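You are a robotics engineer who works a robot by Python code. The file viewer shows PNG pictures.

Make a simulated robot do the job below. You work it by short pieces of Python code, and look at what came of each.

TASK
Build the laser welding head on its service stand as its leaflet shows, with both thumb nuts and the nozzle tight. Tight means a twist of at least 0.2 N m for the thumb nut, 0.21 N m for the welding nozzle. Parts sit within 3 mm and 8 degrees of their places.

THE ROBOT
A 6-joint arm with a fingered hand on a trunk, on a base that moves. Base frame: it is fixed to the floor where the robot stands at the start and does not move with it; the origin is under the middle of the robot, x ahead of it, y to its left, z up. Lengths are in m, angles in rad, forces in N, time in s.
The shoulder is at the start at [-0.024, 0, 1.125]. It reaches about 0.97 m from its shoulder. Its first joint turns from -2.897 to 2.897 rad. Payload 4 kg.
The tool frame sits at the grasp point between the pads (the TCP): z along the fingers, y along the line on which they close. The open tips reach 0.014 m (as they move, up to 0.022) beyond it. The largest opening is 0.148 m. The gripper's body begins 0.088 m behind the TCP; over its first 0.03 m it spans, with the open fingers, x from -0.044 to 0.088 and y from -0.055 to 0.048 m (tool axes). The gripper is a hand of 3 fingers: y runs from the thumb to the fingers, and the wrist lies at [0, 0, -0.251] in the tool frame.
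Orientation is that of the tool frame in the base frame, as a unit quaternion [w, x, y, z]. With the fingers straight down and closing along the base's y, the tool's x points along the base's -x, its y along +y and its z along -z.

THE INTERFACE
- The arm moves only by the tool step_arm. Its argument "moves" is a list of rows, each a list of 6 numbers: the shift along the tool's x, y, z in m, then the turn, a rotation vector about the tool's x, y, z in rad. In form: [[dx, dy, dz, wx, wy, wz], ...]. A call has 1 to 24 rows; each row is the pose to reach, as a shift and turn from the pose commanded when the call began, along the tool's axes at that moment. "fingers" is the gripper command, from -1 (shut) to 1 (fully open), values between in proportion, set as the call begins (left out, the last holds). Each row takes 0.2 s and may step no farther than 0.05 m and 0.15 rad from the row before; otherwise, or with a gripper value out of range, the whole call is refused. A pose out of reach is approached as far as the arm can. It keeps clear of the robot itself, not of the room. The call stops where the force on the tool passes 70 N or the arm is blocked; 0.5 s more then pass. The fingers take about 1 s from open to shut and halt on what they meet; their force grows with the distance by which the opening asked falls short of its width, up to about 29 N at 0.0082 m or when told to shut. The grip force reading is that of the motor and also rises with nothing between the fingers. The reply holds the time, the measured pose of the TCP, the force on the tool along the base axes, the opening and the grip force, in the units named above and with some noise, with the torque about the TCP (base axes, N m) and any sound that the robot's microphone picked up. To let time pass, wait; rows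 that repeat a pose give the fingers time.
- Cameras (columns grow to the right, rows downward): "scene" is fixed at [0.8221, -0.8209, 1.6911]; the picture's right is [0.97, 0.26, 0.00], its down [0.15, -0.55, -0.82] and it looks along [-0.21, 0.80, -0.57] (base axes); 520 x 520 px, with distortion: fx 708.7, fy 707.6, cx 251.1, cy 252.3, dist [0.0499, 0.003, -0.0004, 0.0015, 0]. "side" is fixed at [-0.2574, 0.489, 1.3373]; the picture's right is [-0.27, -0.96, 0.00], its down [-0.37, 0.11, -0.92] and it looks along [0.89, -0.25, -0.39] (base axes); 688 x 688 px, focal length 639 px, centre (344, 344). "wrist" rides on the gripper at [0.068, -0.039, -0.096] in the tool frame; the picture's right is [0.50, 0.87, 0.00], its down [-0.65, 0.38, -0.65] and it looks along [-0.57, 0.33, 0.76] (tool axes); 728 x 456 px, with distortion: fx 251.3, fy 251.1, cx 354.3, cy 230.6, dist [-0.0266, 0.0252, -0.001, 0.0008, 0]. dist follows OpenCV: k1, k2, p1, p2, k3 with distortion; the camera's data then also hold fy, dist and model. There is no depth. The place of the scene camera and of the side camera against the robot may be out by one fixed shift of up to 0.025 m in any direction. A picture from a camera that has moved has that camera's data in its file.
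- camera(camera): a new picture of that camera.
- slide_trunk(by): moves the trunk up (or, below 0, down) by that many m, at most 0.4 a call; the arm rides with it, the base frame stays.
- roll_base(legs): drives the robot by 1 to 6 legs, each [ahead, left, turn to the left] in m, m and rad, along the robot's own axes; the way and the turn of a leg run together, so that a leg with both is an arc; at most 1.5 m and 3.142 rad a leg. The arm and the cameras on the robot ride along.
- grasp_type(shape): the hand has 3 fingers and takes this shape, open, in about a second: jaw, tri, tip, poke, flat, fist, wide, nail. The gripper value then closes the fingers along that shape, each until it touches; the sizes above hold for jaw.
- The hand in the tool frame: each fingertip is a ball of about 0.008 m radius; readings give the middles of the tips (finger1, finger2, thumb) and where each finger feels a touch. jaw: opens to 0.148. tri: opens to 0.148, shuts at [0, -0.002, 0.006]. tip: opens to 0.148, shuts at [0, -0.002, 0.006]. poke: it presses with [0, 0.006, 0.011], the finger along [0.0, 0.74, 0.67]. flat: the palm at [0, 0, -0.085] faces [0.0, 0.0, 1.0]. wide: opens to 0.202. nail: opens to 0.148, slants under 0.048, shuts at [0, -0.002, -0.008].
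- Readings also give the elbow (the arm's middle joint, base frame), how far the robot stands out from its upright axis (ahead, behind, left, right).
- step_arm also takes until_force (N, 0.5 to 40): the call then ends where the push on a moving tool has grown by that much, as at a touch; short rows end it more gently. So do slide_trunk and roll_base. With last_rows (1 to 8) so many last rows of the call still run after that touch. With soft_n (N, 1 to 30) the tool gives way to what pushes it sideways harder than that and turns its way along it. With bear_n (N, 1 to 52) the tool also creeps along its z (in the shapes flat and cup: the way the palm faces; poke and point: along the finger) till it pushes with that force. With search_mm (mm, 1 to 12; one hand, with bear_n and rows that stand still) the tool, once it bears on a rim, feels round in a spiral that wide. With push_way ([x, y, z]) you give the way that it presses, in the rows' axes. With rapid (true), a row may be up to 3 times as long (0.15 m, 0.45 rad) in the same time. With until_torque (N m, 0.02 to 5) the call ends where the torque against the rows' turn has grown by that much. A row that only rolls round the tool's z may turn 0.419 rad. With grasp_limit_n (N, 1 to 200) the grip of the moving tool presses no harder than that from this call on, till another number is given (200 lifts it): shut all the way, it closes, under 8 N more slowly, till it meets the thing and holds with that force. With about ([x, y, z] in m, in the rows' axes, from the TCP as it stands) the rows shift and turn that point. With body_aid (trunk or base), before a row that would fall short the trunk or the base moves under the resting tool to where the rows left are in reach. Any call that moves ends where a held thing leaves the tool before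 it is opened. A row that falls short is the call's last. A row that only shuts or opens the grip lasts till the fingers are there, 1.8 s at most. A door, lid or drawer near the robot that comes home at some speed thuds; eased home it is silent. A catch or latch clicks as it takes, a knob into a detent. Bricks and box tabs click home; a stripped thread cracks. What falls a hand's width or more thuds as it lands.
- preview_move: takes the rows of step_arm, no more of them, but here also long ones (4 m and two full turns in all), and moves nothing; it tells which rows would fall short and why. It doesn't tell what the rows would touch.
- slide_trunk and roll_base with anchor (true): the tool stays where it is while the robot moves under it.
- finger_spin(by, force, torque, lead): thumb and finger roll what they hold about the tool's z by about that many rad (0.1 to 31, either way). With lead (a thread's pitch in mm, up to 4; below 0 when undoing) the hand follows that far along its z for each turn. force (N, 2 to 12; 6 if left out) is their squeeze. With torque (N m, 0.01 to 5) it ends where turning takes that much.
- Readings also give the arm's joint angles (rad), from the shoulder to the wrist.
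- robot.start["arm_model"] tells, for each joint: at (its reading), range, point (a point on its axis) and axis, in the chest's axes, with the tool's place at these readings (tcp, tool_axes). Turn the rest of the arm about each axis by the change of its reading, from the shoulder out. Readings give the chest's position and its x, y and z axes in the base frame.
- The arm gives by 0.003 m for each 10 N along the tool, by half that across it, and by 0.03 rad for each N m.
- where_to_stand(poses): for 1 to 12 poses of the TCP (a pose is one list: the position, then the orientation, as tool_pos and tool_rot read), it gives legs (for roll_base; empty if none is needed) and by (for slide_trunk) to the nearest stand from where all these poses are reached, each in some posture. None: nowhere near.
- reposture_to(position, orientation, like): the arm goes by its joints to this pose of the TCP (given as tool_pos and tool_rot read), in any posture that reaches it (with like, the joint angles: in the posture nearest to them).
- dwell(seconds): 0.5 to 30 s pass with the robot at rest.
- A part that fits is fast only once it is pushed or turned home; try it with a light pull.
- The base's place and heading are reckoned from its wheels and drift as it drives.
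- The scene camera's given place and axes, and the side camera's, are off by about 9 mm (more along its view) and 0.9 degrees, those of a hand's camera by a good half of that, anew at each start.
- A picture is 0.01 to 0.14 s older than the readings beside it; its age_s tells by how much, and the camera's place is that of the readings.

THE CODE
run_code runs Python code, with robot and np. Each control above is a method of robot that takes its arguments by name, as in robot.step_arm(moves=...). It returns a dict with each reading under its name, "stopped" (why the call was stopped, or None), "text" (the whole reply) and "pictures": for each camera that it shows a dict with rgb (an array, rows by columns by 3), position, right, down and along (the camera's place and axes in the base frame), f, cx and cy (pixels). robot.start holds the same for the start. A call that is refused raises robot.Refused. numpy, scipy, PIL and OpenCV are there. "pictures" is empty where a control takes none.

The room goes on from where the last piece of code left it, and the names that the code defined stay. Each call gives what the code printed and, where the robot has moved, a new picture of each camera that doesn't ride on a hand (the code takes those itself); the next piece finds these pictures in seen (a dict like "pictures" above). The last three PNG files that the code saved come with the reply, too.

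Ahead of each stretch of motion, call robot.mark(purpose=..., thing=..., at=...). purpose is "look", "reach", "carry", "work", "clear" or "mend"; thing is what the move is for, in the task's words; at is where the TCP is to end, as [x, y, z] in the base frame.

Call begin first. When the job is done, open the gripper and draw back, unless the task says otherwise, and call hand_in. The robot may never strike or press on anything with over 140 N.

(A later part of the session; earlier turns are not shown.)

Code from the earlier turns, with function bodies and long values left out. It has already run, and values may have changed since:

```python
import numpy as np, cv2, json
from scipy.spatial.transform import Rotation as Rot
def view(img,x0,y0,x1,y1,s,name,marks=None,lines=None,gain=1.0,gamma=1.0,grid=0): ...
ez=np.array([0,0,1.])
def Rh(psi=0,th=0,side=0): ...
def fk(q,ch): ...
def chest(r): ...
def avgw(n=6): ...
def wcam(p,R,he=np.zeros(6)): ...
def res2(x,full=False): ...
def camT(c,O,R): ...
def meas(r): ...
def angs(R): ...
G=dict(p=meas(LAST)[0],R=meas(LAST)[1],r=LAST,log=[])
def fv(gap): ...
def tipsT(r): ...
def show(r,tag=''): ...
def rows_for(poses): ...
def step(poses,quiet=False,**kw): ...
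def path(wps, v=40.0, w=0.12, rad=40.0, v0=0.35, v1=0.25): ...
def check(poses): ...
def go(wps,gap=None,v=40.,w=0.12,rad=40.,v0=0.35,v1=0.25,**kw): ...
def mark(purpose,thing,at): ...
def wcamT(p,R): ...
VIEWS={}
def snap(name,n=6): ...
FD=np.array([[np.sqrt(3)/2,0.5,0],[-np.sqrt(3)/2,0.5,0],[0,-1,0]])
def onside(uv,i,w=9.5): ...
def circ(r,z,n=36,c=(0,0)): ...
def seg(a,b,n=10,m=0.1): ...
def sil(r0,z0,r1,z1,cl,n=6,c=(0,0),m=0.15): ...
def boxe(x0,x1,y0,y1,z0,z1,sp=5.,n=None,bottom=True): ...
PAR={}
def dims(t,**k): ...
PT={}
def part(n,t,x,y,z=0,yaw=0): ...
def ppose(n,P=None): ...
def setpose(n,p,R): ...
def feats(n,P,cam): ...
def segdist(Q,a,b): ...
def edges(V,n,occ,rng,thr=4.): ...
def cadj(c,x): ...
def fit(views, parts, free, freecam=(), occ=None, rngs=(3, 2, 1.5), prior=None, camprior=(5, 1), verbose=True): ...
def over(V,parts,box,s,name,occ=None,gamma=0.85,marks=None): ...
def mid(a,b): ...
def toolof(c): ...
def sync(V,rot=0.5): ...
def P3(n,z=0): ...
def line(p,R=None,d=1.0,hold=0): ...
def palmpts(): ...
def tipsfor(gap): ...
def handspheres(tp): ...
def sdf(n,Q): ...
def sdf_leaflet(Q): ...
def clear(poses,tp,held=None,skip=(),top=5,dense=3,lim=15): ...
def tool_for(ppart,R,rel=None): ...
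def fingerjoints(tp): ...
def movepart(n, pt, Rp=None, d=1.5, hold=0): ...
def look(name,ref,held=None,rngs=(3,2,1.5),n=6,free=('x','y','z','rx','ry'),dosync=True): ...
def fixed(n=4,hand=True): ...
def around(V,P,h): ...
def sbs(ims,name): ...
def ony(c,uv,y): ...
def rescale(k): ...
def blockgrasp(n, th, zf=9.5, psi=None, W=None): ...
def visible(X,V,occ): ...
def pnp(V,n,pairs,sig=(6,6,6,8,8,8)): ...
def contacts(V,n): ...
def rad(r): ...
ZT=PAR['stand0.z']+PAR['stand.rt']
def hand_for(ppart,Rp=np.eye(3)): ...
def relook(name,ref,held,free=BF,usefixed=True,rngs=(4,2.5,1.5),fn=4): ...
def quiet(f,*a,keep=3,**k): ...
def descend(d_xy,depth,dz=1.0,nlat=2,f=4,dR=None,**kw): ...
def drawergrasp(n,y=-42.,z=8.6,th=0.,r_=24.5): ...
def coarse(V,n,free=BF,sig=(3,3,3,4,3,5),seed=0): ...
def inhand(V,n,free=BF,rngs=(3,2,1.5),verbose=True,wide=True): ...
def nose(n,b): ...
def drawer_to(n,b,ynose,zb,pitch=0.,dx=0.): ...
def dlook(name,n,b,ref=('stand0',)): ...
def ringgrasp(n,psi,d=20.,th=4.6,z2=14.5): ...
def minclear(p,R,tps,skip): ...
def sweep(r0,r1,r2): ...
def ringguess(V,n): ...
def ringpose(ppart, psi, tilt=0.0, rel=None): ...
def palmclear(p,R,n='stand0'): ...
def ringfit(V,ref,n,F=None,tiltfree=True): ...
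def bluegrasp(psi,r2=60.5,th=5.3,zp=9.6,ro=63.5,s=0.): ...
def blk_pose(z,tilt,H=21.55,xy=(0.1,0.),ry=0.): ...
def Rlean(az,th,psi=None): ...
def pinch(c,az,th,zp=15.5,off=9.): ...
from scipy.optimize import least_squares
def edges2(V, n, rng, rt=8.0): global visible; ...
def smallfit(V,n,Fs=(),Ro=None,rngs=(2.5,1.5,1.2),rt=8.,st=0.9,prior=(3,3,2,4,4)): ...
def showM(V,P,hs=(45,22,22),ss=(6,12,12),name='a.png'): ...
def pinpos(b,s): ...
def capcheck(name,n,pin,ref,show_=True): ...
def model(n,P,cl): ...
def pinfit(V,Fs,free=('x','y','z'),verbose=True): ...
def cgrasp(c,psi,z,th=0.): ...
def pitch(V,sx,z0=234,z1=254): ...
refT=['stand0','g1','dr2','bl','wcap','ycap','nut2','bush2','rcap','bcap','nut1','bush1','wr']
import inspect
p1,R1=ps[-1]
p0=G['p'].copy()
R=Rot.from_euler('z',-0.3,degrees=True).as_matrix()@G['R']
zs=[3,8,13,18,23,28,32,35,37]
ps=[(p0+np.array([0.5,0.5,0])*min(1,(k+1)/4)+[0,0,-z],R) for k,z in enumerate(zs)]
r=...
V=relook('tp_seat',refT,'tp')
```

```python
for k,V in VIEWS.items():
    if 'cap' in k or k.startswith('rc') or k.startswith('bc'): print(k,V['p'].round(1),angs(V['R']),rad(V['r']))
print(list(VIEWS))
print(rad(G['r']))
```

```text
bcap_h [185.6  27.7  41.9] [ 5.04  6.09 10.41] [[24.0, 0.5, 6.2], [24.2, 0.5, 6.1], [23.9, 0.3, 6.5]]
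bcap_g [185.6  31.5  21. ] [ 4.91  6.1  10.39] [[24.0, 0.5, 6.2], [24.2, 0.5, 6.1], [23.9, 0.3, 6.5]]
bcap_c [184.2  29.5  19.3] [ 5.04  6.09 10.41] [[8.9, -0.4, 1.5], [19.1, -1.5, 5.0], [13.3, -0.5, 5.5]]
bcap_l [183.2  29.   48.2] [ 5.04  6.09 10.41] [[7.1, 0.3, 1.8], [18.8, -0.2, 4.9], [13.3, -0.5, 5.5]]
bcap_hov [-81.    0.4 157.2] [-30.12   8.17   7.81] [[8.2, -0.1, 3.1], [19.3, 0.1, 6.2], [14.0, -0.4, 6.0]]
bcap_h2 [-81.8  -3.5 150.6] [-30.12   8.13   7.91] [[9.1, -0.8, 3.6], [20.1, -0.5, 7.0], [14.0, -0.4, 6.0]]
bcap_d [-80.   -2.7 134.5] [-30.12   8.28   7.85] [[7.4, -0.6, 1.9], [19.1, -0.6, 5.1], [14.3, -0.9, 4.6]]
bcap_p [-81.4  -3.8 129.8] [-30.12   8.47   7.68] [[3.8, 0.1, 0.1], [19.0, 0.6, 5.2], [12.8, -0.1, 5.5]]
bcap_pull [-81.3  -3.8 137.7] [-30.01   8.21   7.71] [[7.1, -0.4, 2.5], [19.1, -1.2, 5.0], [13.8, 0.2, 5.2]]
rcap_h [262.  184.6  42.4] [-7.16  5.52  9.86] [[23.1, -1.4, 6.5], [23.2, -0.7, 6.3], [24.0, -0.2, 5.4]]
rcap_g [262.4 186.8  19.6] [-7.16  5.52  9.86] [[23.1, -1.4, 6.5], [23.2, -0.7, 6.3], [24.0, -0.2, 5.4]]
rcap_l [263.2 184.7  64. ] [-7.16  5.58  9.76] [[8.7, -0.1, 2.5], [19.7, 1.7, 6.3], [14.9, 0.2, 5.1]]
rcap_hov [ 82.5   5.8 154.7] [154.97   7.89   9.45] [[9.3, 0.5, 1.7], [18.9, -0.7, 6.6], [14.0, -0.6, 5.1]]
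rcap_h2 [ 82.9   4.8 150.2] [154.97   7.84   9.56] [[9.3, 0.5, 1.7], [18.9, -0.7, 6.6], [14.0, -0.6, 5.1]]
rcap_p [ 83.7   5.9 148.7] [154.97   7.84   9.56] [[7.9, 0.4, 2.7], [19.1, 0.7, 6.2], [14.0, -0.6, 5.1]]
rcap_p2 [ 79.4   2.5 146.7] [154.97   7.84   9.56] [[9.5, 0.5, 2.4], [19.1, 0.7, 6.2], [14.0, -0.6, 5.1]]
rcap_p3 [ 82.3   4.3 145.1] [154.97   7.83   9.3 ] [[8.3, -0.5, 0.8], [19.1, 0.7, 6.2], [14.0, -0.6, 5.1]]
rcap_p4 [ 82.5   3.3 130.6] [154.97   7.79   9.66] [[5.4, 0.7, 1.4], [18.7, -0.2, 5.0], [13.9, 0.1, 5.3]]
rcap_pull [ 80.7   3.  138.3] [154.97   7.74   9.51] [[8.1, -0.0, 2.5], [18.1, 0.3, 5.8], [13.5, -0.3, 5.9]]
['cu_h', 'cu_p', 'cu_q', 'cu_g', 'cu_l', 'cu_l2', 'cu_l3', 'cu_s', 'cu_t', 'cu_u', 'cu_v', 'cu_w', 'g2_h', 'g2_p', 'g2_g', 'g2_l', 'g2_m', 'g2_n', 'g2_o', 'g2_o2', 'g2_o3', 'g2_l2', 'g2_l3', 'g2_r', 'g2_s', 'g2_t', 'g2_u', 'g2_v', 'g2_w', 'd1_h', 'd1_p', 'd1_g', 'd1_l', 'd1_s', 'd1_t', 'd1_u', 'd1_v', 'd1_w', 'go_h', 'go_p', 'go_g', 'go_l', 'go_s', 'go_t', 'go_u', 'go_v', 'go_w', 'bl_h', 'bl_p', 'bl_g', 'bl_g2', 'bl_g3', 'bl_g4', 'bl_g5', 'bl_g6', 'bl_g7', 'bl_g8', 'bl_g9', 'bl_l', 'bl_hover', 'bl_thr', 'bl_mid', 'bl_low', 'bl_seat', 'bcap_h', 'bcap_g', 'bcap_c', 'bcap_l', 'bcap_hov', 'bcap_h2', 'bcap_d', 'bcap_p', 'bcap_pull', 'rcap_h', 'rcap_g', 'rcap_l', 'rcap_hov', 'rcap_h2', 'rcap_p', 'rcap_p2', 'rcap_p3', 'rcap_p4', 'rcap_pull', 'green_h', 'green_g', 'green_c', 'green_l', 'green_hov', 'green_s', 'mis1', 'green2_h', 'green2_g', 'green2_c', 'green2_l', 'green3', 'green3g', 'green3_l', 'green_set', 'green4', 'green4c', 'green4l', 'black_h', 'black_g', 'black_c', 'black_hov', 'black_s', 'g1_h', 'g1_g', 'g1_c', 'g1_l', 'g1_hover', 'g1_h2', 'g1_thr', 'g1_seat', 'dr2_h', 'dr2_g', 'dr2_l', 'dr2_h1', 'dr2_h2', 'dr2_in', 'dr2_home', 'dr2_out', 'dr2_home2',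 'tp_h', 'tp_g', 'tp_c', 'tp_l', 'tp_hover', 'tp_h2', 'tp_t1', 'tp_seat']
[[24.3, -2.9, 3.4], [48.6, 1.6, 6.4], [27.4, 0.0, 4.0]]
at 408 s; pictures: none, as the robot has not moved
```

```python
PAR['tp.z']=207.8; PAR['tp.x']=-0.5; PAR['tp.y']=0.0; PAR['tp.rx']=PAR['tp.ry']=0.; PAR['tp.yaw']=0.3
pg,Rg=pinch(P3('ycap'),180,11.5,zp=16.8); print(pg,angs(Rg))
ph=pg+[0,0,22]
p0=G['p'].copy(); R0=G['R']
up=[(p0,R0)]*4+path([(p0+[0,0,52],R0)],v=22)
print('release',clear(up,112,skip=('tp',)))
sv=(G['p'].copy(),G['R'].copy())
G['p']=p0+[0,0,52]
wps=[(np.array([-60,0,295.]),Rh(-10,0)),(np.array([-185,70,255.]),Rg),(ph+[-4,-5,60],Rg),(ph,Rg)]
ps=path(wps)
print(len(ps),'open',clear(ps[:5],112),'|',clear(ps[2:],32,top=8))
G['p'],G['R']=sv
print(check(up+ps))
print('grasp',clear([(ph,Rg),(pg,Rg)],32,top=8))
# place
pin=pinpos('tp',-1); pp,Rp=pinch(pin+[0,0,1.2],180,11.5,zp=16.8); print(pin,pp)
print('place',clear([(pp+[0,0,30],Rp),(pp+[0,0,-5],Rp)],FD*np.array([[8],[19],[14]])+ez*5,top=8)); print('open',clear([(pp+[0,0,30],Rp),(pp,Rp)],32,top=8))
```

```text
[-172.8367  106.2994   20.8852] [-30.     5.81   9.99]
release t1-g1 13.8@0
14 open  | t1-ycap 13.1@11; t2-ycap 13.1@11
{'n': 23, 'err': np.float64(0.0), 'margin': array([2.33, 1.38, 0.84, 2.57, 0.25, 2.  ]), 'q6': np.float64(1.29), 'dq': np.float64(0.18), 'end': array([-0.46,  0.54,  1.21, -0.29,  1.29, -0.01])}
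grasp t0-mat 2.3@1; d0-nut2 3.7@1; t1-ycap 3.8@1; t2-ycap 3.8@1; f0-nut2 4.4@1; d0-mat 7.2@1; d1-ycap 7.5@1; d2-ycap 7.5@1
[-72.4555  -0.3768 215.0887] [-82.471   -0.3768 237.1739]
place t2-tp 0.6@1; t0-tp 2.8@1; t1-tp 4.7@1; d2-tp 5.1@1; d1-tp 6.5@1; d0-tp 9.0@1; f1-tp 12.8@1; f2-tp 13.4@1
open t1-tp 5.7@1; t2-tp 5.9@1; d1-tp 7.7@1; d2-tp 7.8@1; t0-tp 12.7@1
at 408 s; pictures: none, as the robot has not moved
```

```python
pg,Rg=pinch(P3('ycap'),205,11.5,zp=16.8); ph=pg+[0,0,22]
print('grasp',clear([(ph,Rg),(pg,Rg)],32,top=6))
p0=G['p'].copy(); R0=G['R']
mark('clear','black top plate',p0+[0,0,52])
r=step([(p0,R0)]*4,fingers=fv(112),grasp_limit_n=200); print(rad(r)); G.pop('rel',None)
assert min(x[0] for x in rad(r))>56 and not any(t is not None for t in r.get('touch',[]))
r=go([(p0+[0,0,52],R0)],v=25,v1=0.8)
mark('reach','yellow cap',pg)
wps=[(np.array([-60,0,295.]),Rh(-3,0)),(np.array([-185,70,255.]),Rg),(ph+[-4,-5,60],Rg),(ph,Rg)]
ps=path(wps); print(clear(ps[:5],112),'|',clear(ps[2:],32,top=8))
r=go(wps,gap=32,v0=0.6)
V=look('ycap_h',['stand0','nut2','bush2','g2','bl','dr1','nut1','bush1','wr','ycap'])
over(V,['ycap','nut2','bush2','stand0'],(120,0,620,456),2,'a.png')
```

```text
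grasp t0-mat 2.3@1; t1-ycap 3.8@1; t2-ycap 3.8@1; d0-mat 7.2@1; d1-ycap 7.5@1; d2-ycap 7.5@1
 t 409.8 p [ -1.8 -17.8 224.2] ang [ 0.06  1.88 -0.01] cmd [ -1.5 -19.2 226.5] F [-0.4 -1.   0.3] M [ 0.01 -0.01 -0.01] gap 112.6 ff 0.0 stop None {'mean force': [0.03, -0.03, 0.47], "joints allow a turn about the tool's z of": [4.014, -1.92]}
[[64.0, -0.6, 5.7], [64.5, 0.4, 6.0], [63.8, 0.3, 6.3]]
 t 411.0 p [ -1.1 -18.7 277.8] ang [ 0.06  1.88 -0.01] cmd [ -1.5 -19.2 278.5] F [ 0.2  0.5 -0.7] M [-0.01 -0.01  0.01] gap 112.6 ff 0.1 stop None {"joints allow a turn about the tool's z of": [4.014, -1.92]}
t2-stand0 12.0@3 | t1-ycap 13.1@11; t2-ycap 13.1@11
 t 414.1 p [-171.8  104.6   41.6] ang [-5.31  5.78  9.95] cmd [-171.9  102.1   42.9] F [-0.3 -0.9  0.4] M [ 0.03 -0.03  0.02] gap 31.5 ff 0.2 stop None {"joints allow a turn about the tool's z of": [3.316, -2.618]}
ycap_h meas [-171.8  104.6   41.6] [-5.31  5.78  9.95] from cam [-170.7  105.5   41.7] [-5.26  5.75  9.86] cmd [-171.9  102.1   42.9] [-5.    5.81  9.99]
n 99 med 0.22 
  cam 0 [ 0.4   0.13 -0.32 -0.13 -0.1   0.31] [0.36 0.57 0.32 0.27 0.13 0.04]
vision [-171.52  103.33   41.96] [-4.87  5.66 10.04] minus meas [ 0.3  -1.28  0.33] minus cmd [ 0.38  1.27 -0.93]
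at 414 s; pictures: scene, side, a.png
```

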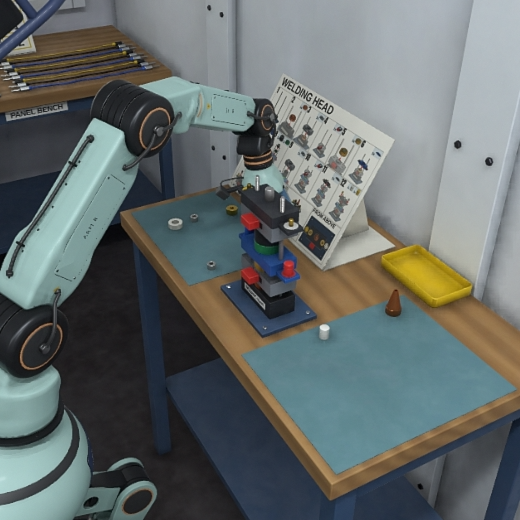

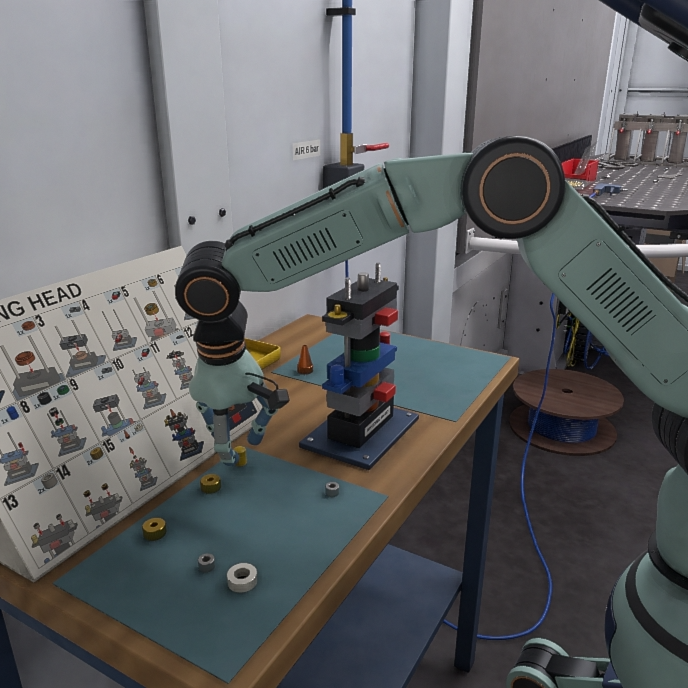

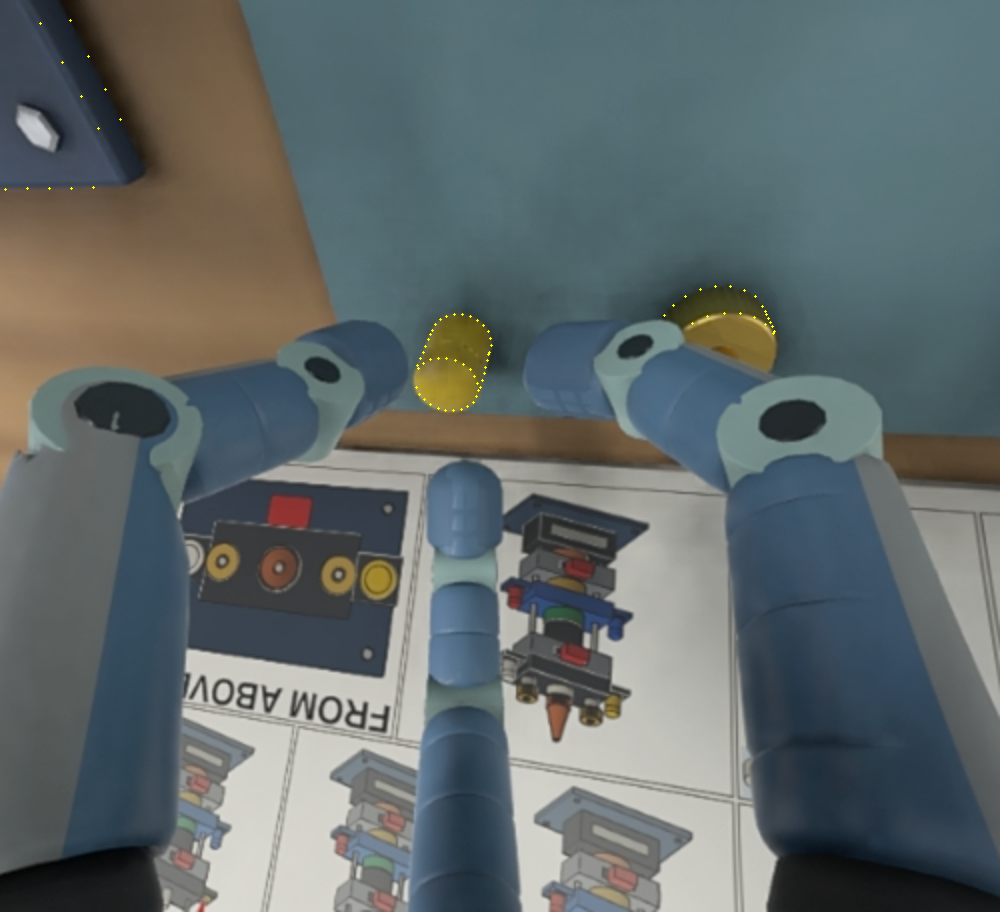

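```python
r=go([(pg+[0,-0.3,0.3],Rg)],v=10,until_force=6)
V=look('ycap_g',['stand0','nut2','ycap'])
print('off',(G['p']-pg).round(2))
over(V,['ycap','nut2','stand0'],(220,80,520,330),3,'a.png')
```

```text
t 415.5 p [-169.5  104.    19.9] ang [-5.2   5.77  9.96] cmd [-171.9  101.8   21.2] F [-0.4  0.3 -0.3] M [-0.01  0.01  0.01] gap 31.5 ff 0.1 stop None {"joints allow a turn about the tool's z of": [3.316, -2.618]}
ycap_g meas [-169.5  104.    19.9] [-5.2   5.77  9.96] from cam [-171.6  104.1   20.7] [-5.11  5.73  9.95] cmd [-171.9  101.8   21.2] [-5.    5.81  9.99]
n 61 med 0.1 
  cam 0 [ 1.29  1.28 -0.55 -0.08  0.01  0.05] [0.53 0.65 0.5  0.29 0.26 0.15]
vision [-170.16  103.87   20.19] [-5.04  5.69  9.96] minus meas [-0.68 -0.13  0.27] minus cmd [ 1.74  2.11 -0.99]
off [ 1.74  1.81 -0.69]
at 416 s; pictures: scene, side, a.png
```

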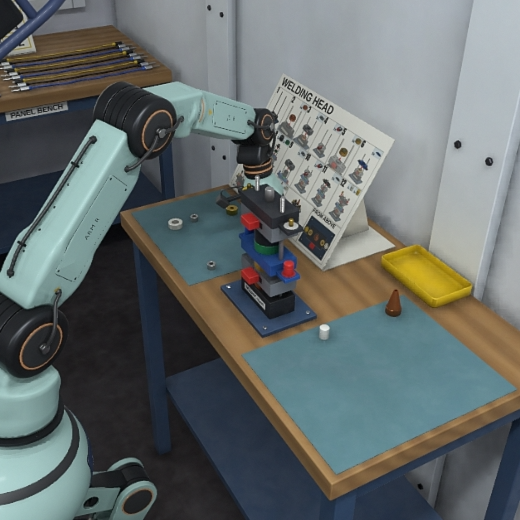

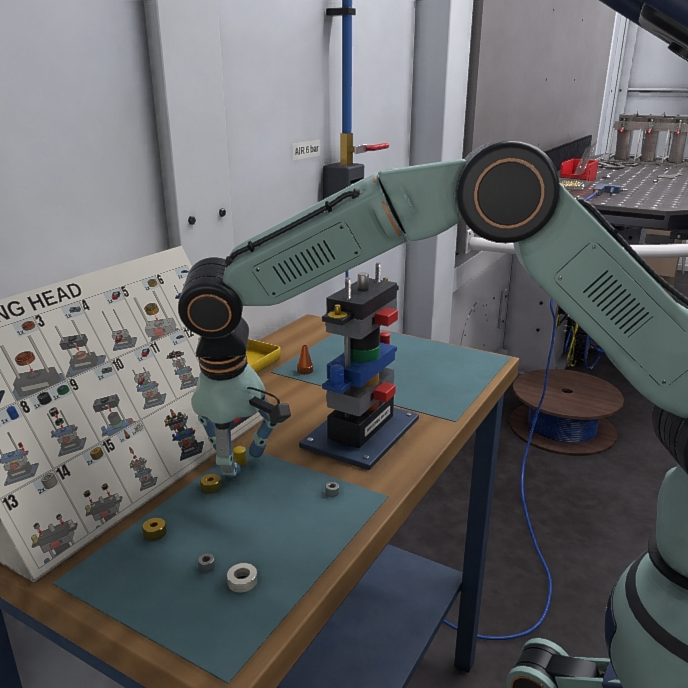

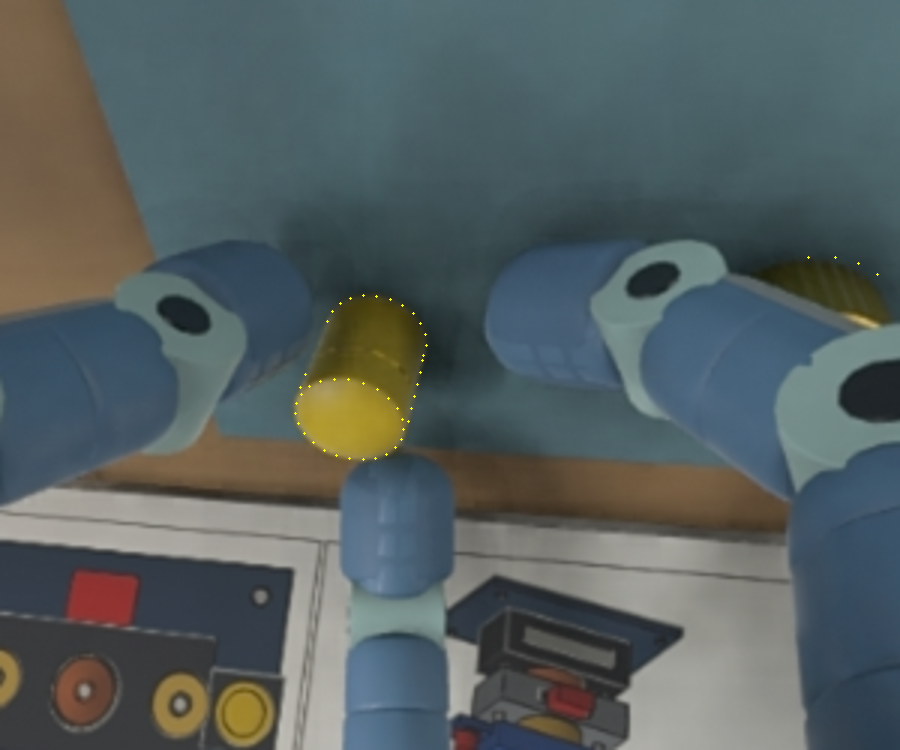

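```python
p1=G['p']+[-0.6,-0.9,0.4]
r=step([(p1,G['R'])]*5,fingers=fv(12),grasp_limit_n=7); print(rad(r))
V=look('ycap_c',['stand0','nut2'])
p,R=toolof(V['cam']); G['F']=fixed(4)
smallfit(V,'ycap',G['F'][1:],prior=(2,2,0.5,3,3)); contacts(V,'ycap'); showM(V,P3('ycap')+[0,0,10])
```

```text
t 417.0 p [-170.8  102.8   19. ] ang [-5.2   5.77  9.96] cmd [-170.8  103.    20.6] F [ 0.2 -0.2  0.5] M [-0.03  0.01 -0.03] gap 18.0 ff 6.9 stop None {'mean force': [0.04, 0.18, 0.21], 'touch': [[0.0036, 0.0016, 0.0038], [-0.0092, 0.0039, 0.0061], [-0.002, -0.0119, 0.006]], "joints allow a turn about the tool's z of": [3.316, -2.618]}
[[9.9, 0.3, 1.6], [14.2, -2.6, 5.0], [17.8, 0.2, 5.5]]
ycap_c meas [-170.8  102.8   19. ] [-5.2   5.77  9.96] from cam [-171.1  102.8   19.4] [-5.22  5.71  9.85] cmd [-170.8  103.    20.6] [-5.07  5.73  9.96]
n 26 med 0.07 
  cam 0 [-0.68 -0.47  0.37 -0.07 -0.11  0.28] [0.93 0.75 0.46 0.36 0.32 0.16]
vision [-171.73  102.44   20.35] [-4.87  5.67 10.04] minus meas [-0.93 -0.34  1.33] minus cmd [-0.97 -0.53 -0.24]
ycap pts [10, 27] [-162.63  105.89   -0.86   -0.96   -1.56] sd [0.52 0.53 0.46 1.29 1.31] rel [ 4.93  2.04 22.72]
tips in part [[-17.2, -7.4, 18.0], [-9.1, 11.0, 17.7], [6.7, -13.7, 17.2]] touch [[-11.3, -5.4, 16.9], [-5.6, 6.5, 16.7], [3.2, -8.5, 16.7]]
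at 417 s; pictures: scene, side, a.png
```

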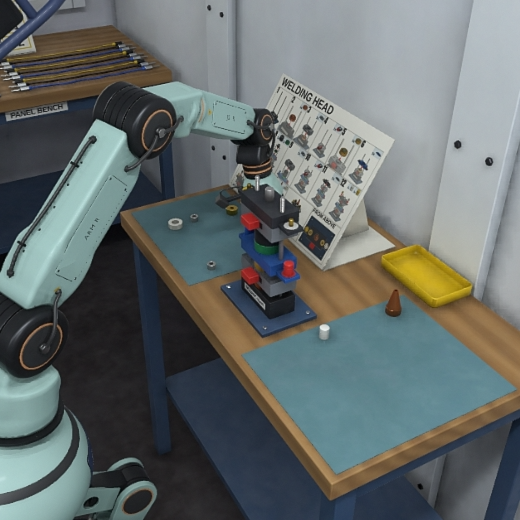

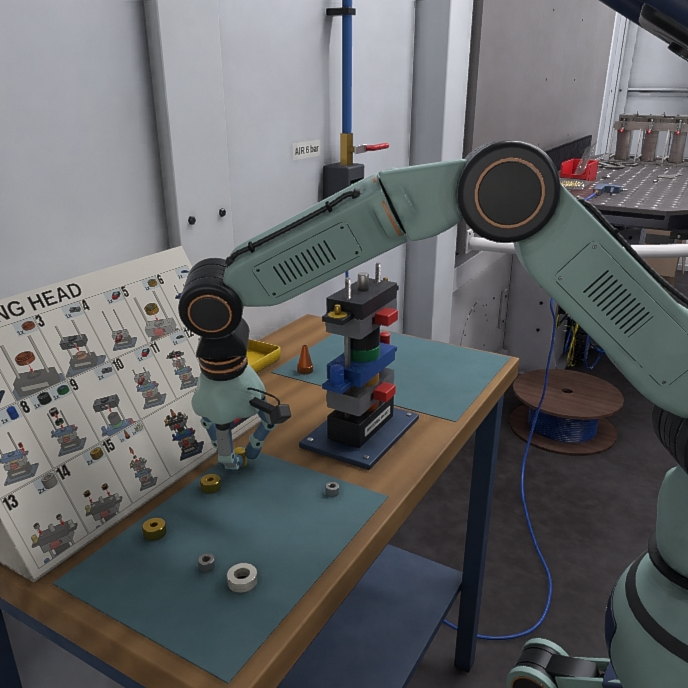

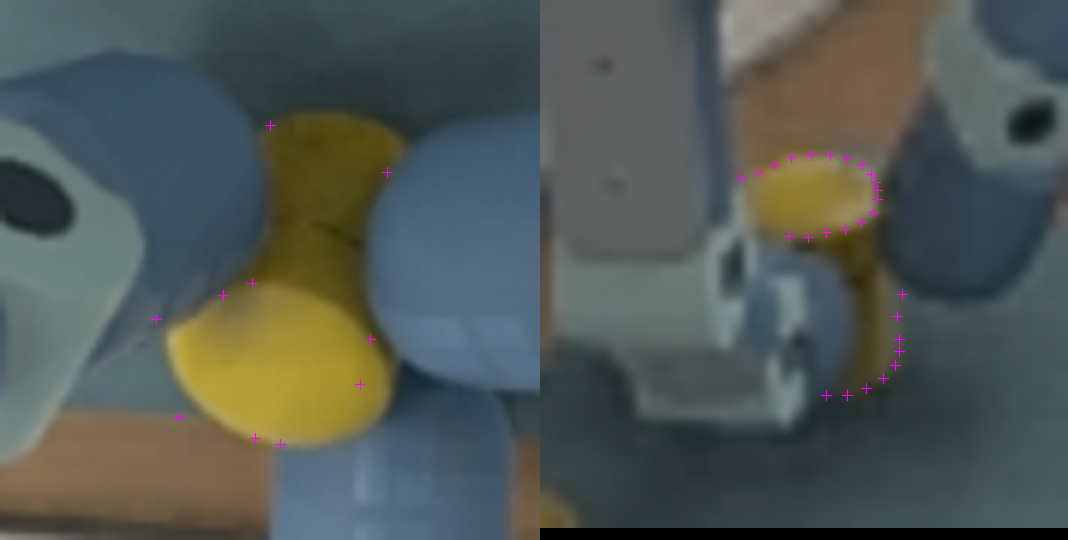

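```python
def touchcentre(V,Ro):
    p,R=toolof(V['cam']); T=np.array([R@np.array(t)*1000+p for t in V['r'].get('touch',[]) if t is not None])
    return least_squares(lambda c:np.linalg.norm(T[:,:2]-c,axis=1)-Ro,T[:,:2].mean(0)).x,T
c,T=touchcentre(V,8.9); print(c,T.round(1))
setpose('ycap',np.r_[c,0.],np.eye(3))
smallfit(V,'ycap',G['F'][1:],prior=(2,2,0.5,4,4)); contacts(V,'ycap'); showM(V,P3('ycap')+[0,0,10])
```

```text
[-166.093   104.1273] [[-174.3  100.8   15.9]
 [-168.7  112.7   15.6]
 [-159.9   97.7   16. ]]
ycap pts [30, 30] [-166.45  103.52    1.13   -1.03    0.87] sd [0.37 0.34 0.34 0.66 0.92] rel [ 1.75 -0.4  19.88]
tips in part [[-14.1, -5.1, 15.4], [-6.0, 13.4, 15.4], [9.8, -11.3, 15.6]] touch [[-8.1, -3.0, 14.5], [-2.4, 8.9, 14.5], [6.3, -6.1, 14.9]]
at 417 s; pictures: a.png
```

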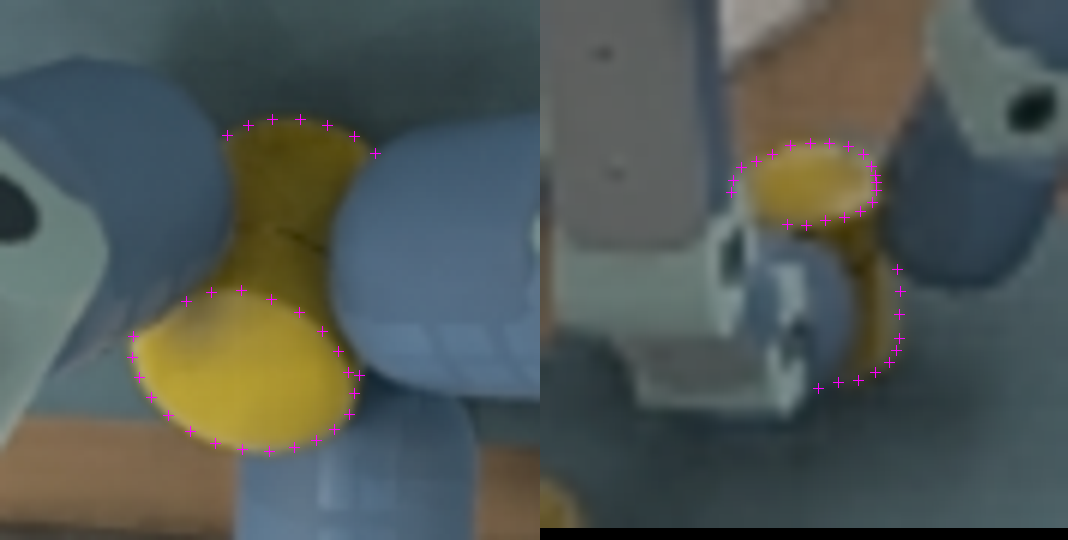

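```python
pin=pinpos('tp',-1); pin[2]=PAR['tp.z']+PAR['ear.ph']; print(pin)
pp,Rp=ppose('ycap')
Rc=Rot.from_euler('z',-22,degrees=True).as_matrix()
ph,Rhh=hand_for(pin+[0,0,7],Rc); print(ph,angs(Rhh))
wps=[(G['p']+[0,0,40],G['R']),(np.array([-170,50,235.]),Rhh),(ph+[-22,8,22],Rhh),(ph,Rhh)]
ps=path(wps,v=35,rad=30); tp=np.array(G['r']['fingertips'])*1000
print(len(ps),clear(ps[1:],tp,held='ycap',top=8))
mark('carry','yellow cap',ph+[0,0,-20])
r=go(wps,gap=8,v=35,rad=30,v0=0.2,v1=0.2,grasp_limit_n=9); print(rad(r))
refY=['stand0','g1','dr2','bl','tp','nut2','bush2','bcap','nut1','bush1','wr']
V=capcheck('ycap_hov','ycap',pin,refY); contacts(V,'ycap')
over(V,['ycap','tp','g1'],(200,80,560,380),3,'b.png')
```

```text
[-72.4555  -0.3768 229.649 ]
[-78.1575   0.3923 255.7668] [-26.93   6.8   10.83]
13 HELD-tp 8.5@11
 t 420.1 p [-77.3  -2.2 254.6] ang [-27.01   7.14  10.54] cmd [-78.2   0.4 255.8] F [-0.3  0.1  0. ] M [0.01 0.01 0.  ] gap 17.7 ff 9.1 stop None {'touch': [[0.0015, -0.0002, 0.0038], [-0.0098, 0.003, 0.0065], [-0.0024, -0.013, 0.0054]], "joints allow a turn about the tool's z of": [3.142, -2.793]}
[[8.2, -0.4, 2.2], [15.0, -0.9, 5.0], [17.8, 0.3, 5.7]]
ycap_hov meas [-77.3  -2.2 254.6] [-27.01   7.14  10.54] from cam [-77.6  -1.3 253.8] [-26.97   7.15  10.5 ] cmd [-78.2   0.4 255.8] [-26.93   6.8   10.83]
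n 531 med 0.31 
  cam 0 [-0.25 -2.24  0.98  0.    0.09  0.2 ] [0.19 0.16 0.13 0.03 0.04 0.02]
vision [-78.49  -2.52 256.05] [-26.77   6.99  10.54] minus meas [-1.17 -0.37  1.43] minus cmd [-0.33 -2.91  0.28]
ycap pts [28, 37, 28] [-71.43  -2.89 235.89   0.51   2.2 ] sd [0.25 0.17 0.15 0.5  0.63] rel [ 2.67  0.34 21.19]
off [ 1.03 -2.52  6.25] palm 89.6
tips in part [[-13.9, -5.9, 15.7], [-6.2, 13.1, 16.7], [8.0, -12.3, 16.5]] touch [[-7.3, -3.3, 15.9], [-3.0, 8.0, 15.4], [5.5, -7.4, 16.8]]
at 420 s; pictures: scene, side, a.png, b.png
```

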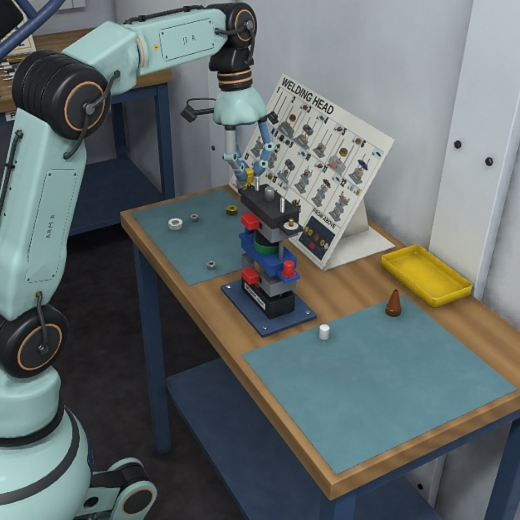

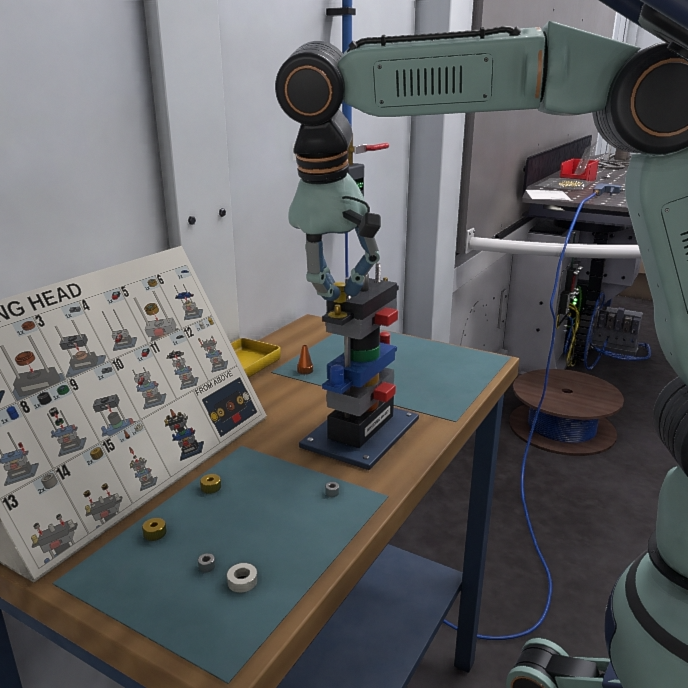

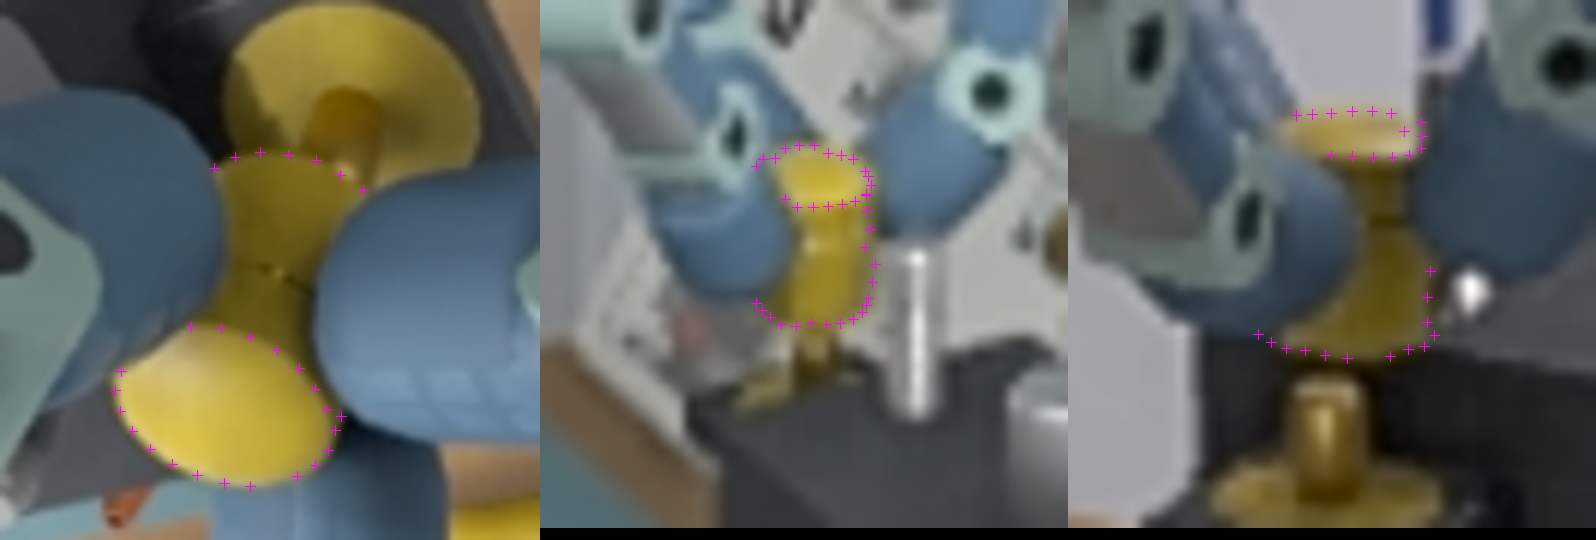

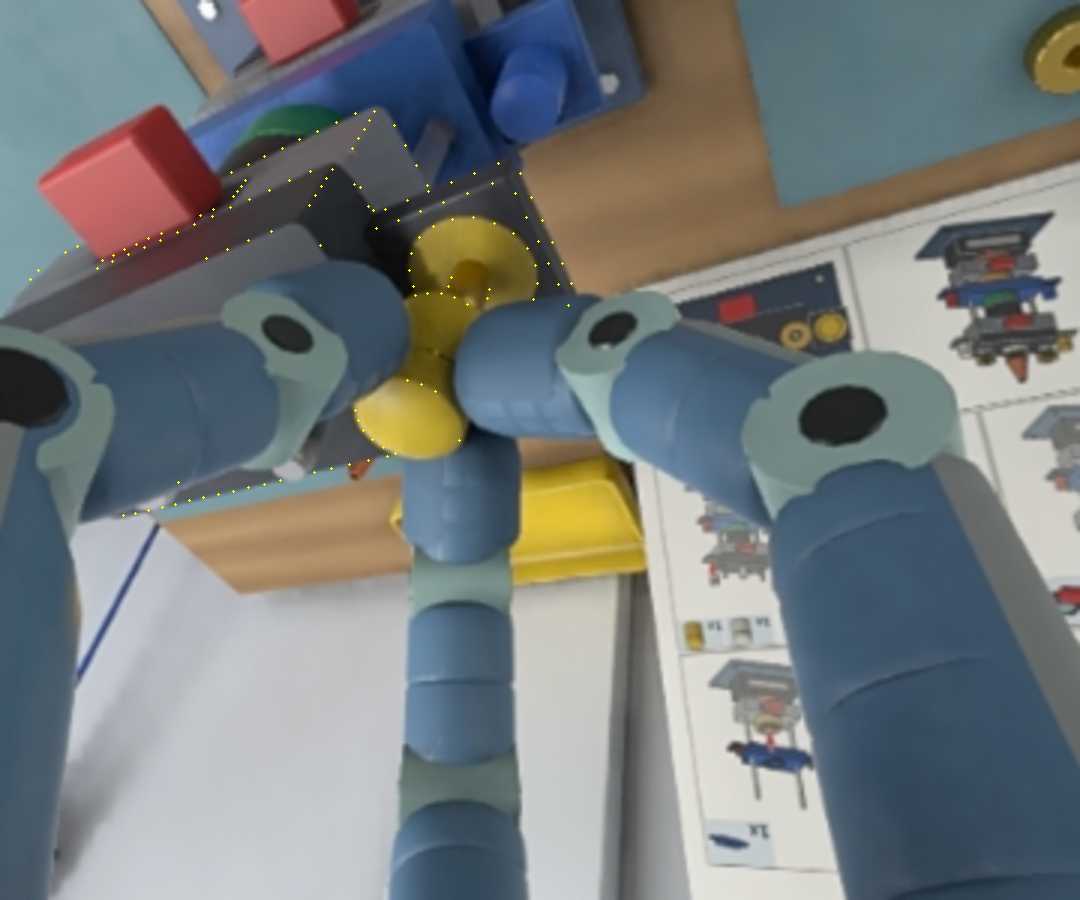

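```python
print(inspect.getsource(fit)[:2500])
import re
src=inspect.getsource(feats); i=src.find("'pin'"); print(src[max(0,i-200):i+600])
vs=[(V,refY)]+[(F,['tp']) for F in G['F']]
fit(vs,None,['tp.x','tp.y','tp.z','tp.yaw'],freecam=[0],rngs=(2,1.5,1.2),camprior=(2,0.4))
print(pinpos('tp',-1),toolof(V['cam'])[0])
```

```text
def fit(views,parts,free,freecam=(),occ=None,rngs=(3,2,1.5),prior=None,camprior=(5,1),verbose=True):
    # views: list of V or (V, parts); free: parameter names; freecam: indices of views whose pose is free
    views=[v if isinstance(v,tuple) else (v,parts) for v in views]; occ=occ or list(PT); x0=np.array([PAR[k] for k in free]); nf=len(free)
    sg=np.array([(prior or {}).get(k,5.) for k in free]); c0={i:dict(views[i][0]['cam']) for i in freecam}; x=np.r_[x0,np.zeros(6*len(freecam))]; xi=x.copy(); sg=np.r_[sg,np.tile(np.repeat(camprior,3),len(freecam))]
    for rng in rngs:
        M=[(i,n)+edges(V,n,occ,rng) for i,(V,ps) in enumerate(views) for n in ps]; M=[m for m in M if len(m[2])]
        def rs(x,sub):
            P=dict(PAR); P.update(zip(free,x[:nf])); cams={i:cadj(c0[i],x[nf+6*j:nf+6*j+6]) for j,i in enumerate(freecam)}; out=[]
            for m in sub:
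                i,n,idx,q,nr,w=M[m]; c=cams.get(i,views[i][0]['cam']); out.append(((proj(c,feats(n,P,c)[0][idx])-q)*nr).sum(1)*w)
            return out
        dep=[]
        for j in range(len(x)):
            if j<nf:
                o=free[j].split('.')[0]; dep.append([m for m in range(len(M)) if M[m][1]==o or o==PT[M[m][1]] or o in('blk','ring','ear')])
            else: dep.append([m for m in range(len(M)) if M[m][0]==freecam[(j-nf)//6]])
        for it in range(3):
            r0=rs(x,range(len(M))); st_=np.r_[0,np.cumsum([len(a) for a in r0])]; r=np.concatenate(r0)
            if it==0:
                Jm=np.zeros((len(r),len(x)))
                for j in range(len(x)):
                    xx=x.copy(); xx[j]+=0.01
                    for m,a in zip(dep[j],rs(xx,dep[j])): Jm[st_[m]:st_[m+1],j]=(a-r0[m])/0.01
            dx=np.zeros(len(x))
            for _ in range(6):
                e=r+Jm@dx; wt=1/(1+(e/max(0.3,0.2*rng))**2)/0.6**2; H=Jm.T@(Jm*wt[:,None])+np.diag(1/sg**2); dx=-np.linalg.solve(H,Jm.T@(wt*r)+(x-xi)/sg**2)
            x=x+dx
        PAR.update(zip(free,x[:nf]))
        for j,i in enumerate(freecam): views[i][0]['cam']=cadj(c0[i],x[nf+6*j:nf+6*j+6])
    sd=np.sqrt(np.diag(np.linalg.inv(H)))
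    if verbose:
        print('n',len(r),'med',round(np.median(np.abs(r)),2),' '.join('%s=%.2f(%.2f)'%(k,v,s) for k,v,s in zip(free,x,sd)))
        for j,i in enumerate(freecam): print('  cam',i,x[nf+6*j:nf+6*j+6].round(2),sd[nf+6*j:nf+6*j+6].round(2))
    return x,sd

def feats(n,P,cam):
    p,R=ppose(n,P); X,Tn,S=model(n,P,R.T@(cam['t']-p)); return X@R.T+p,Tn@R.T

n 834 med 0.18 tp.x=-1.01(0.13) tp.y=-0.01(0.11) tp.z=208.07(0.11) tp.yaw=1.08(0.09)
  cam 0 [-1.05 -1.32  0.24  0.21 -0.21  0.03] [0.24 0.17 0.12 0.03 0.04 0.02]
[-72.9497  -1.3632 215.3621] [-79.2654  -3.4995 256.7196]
at 420 s; pictures: none, as the robot has not moved
```

```python
sync(V)
def pinmeas(V,Fs,s):
    old=PT.get('pin'); PT['pin']='pin'; setpose('pin',pinpos('tp',s),np.eye(3))
    M=pinfit(V,Fs); q=P3('pin').copy(); PT.pop('pin'); return q,M
q,M=pinmeas(V,G['F'],-1)
ims=[view(W['img'],*around(W,q+[0,0,8],h),s,None,gamma=0.8,marks=qq) for (W,i,qq,nr,w),h,s in zip(M,(45,22,22),(6,12,12))]; sbs(ims,'b.png')
smallfit(V,'ycap',G['F'],prior=(1,1,1,2,2)); showM(V,P3('ycap')+[0,0,5])
print('off',P3('ycap')-q-[0,0,14.5])
```

```text
vision [-79.27  -3.5  256.72] [-26.76   7.28  10.64] minus meas [-1.95 -1.35  2.1 ] minus cmd [-1.11 -3.89  0.95]
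pin [41, 25, 47] [-72.9   -1.29 214.76] [0.09 0.09 0.16]
ycap pts [26, 37, 29] [-71.54  -3.2  235.74   0.62   1.95] sd [0.37 0.26 0.18 0.67 0.89] rel [ 2.76  1.02 22.17]
off [ 1.3589 -1.9102  6.4769]
at 420 s; pictures: b.png, a.png
```

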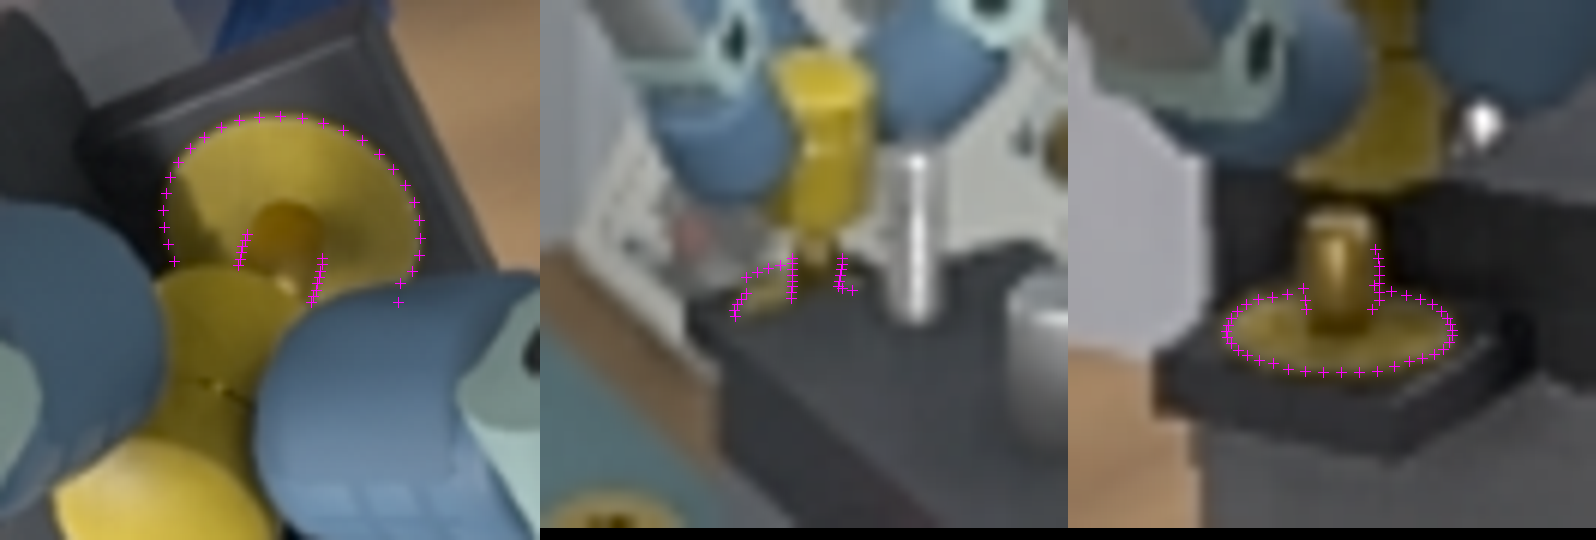

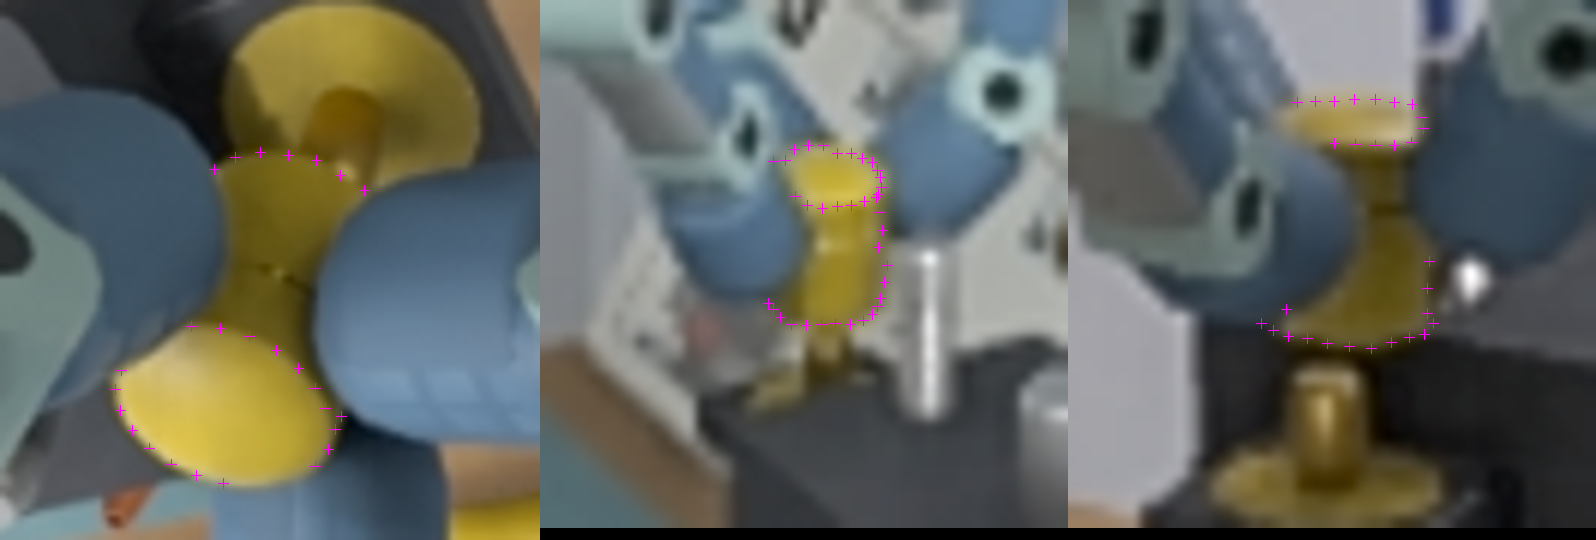

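```python
pin=q+[0,0,14.6]
pp,Rp=ppose('ycap'); tgt=pp+(pin-pp)*[0.8,0.8,0]; tgt[2]=pin[2]+2.2
Rt=Rot.from_rotvec(Rot.from_matrix(Rp).as_rotvec()*[0.2,0.2,1]).as_matrix()
r=step(movepart('ycap',tgt,Rt,d=2.0,hold=1),until_force=3)
V=capcheck('ycap_h2','ycap',pin,refY); q2,M=pinmeas(V,G['F'],-1); print('off2',P3('ycap')-q2-[0,0,14.6])
```

```text
t 421.0 p [-79.2  -0.1 250.2] ang [-26.92   7.48  12.46] cmd [-80.9  -1.8 252.3] F [-0.5 -0.2  0.3] M [-0.01 -0.02  0.02] gap 17.8 ff 8.9 stop None {'touch': [[0.002, 0.0002, 0.0041], [-0.0097, 0.0027, 0.0056], [-0.002, -0.013, 0.0068]], "joints allow a turn about the tool's z of": [3.142, -2.793]}
ycap_h2 meas [-79.2  -0.1 250.2] [-26.92   7.48  12.46] from cam [-79.    0.4 248.6] [-26.87   7.5   12.24] cmd [-80.9  -1.8 252.3] [-26.79   7.45  12.26]
n 513 med 0.23 
  cam 0 [-0.87 -0.31  0.24  0.1  -0.23  0.17] [0.18 0.14 0.11 0.03 0.04 0.03]
vision [-80.93  -1.01 251.71] [-26.7    7.67  12.49] minus meas [-1.75 -0.96  1.49] minus cmd [-0.    0.78 -0.61]
ycap pts [26, 36, 27] [-72.75  -1.1  231.02   0.43   0.71] sd [0.32 0.19 0.16 0.55 0.72] rel [ 2.69  0.77 22.07]
off [0.15 0.19 1.66] palm 87.0
pin [30, 24, 46] [-72.97  -1.31 214.85] [0.11 0.09 0.17]
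off2 [0.222  0.2136 1.5697]
at 421 s; pictures: scene, side, a.png
```

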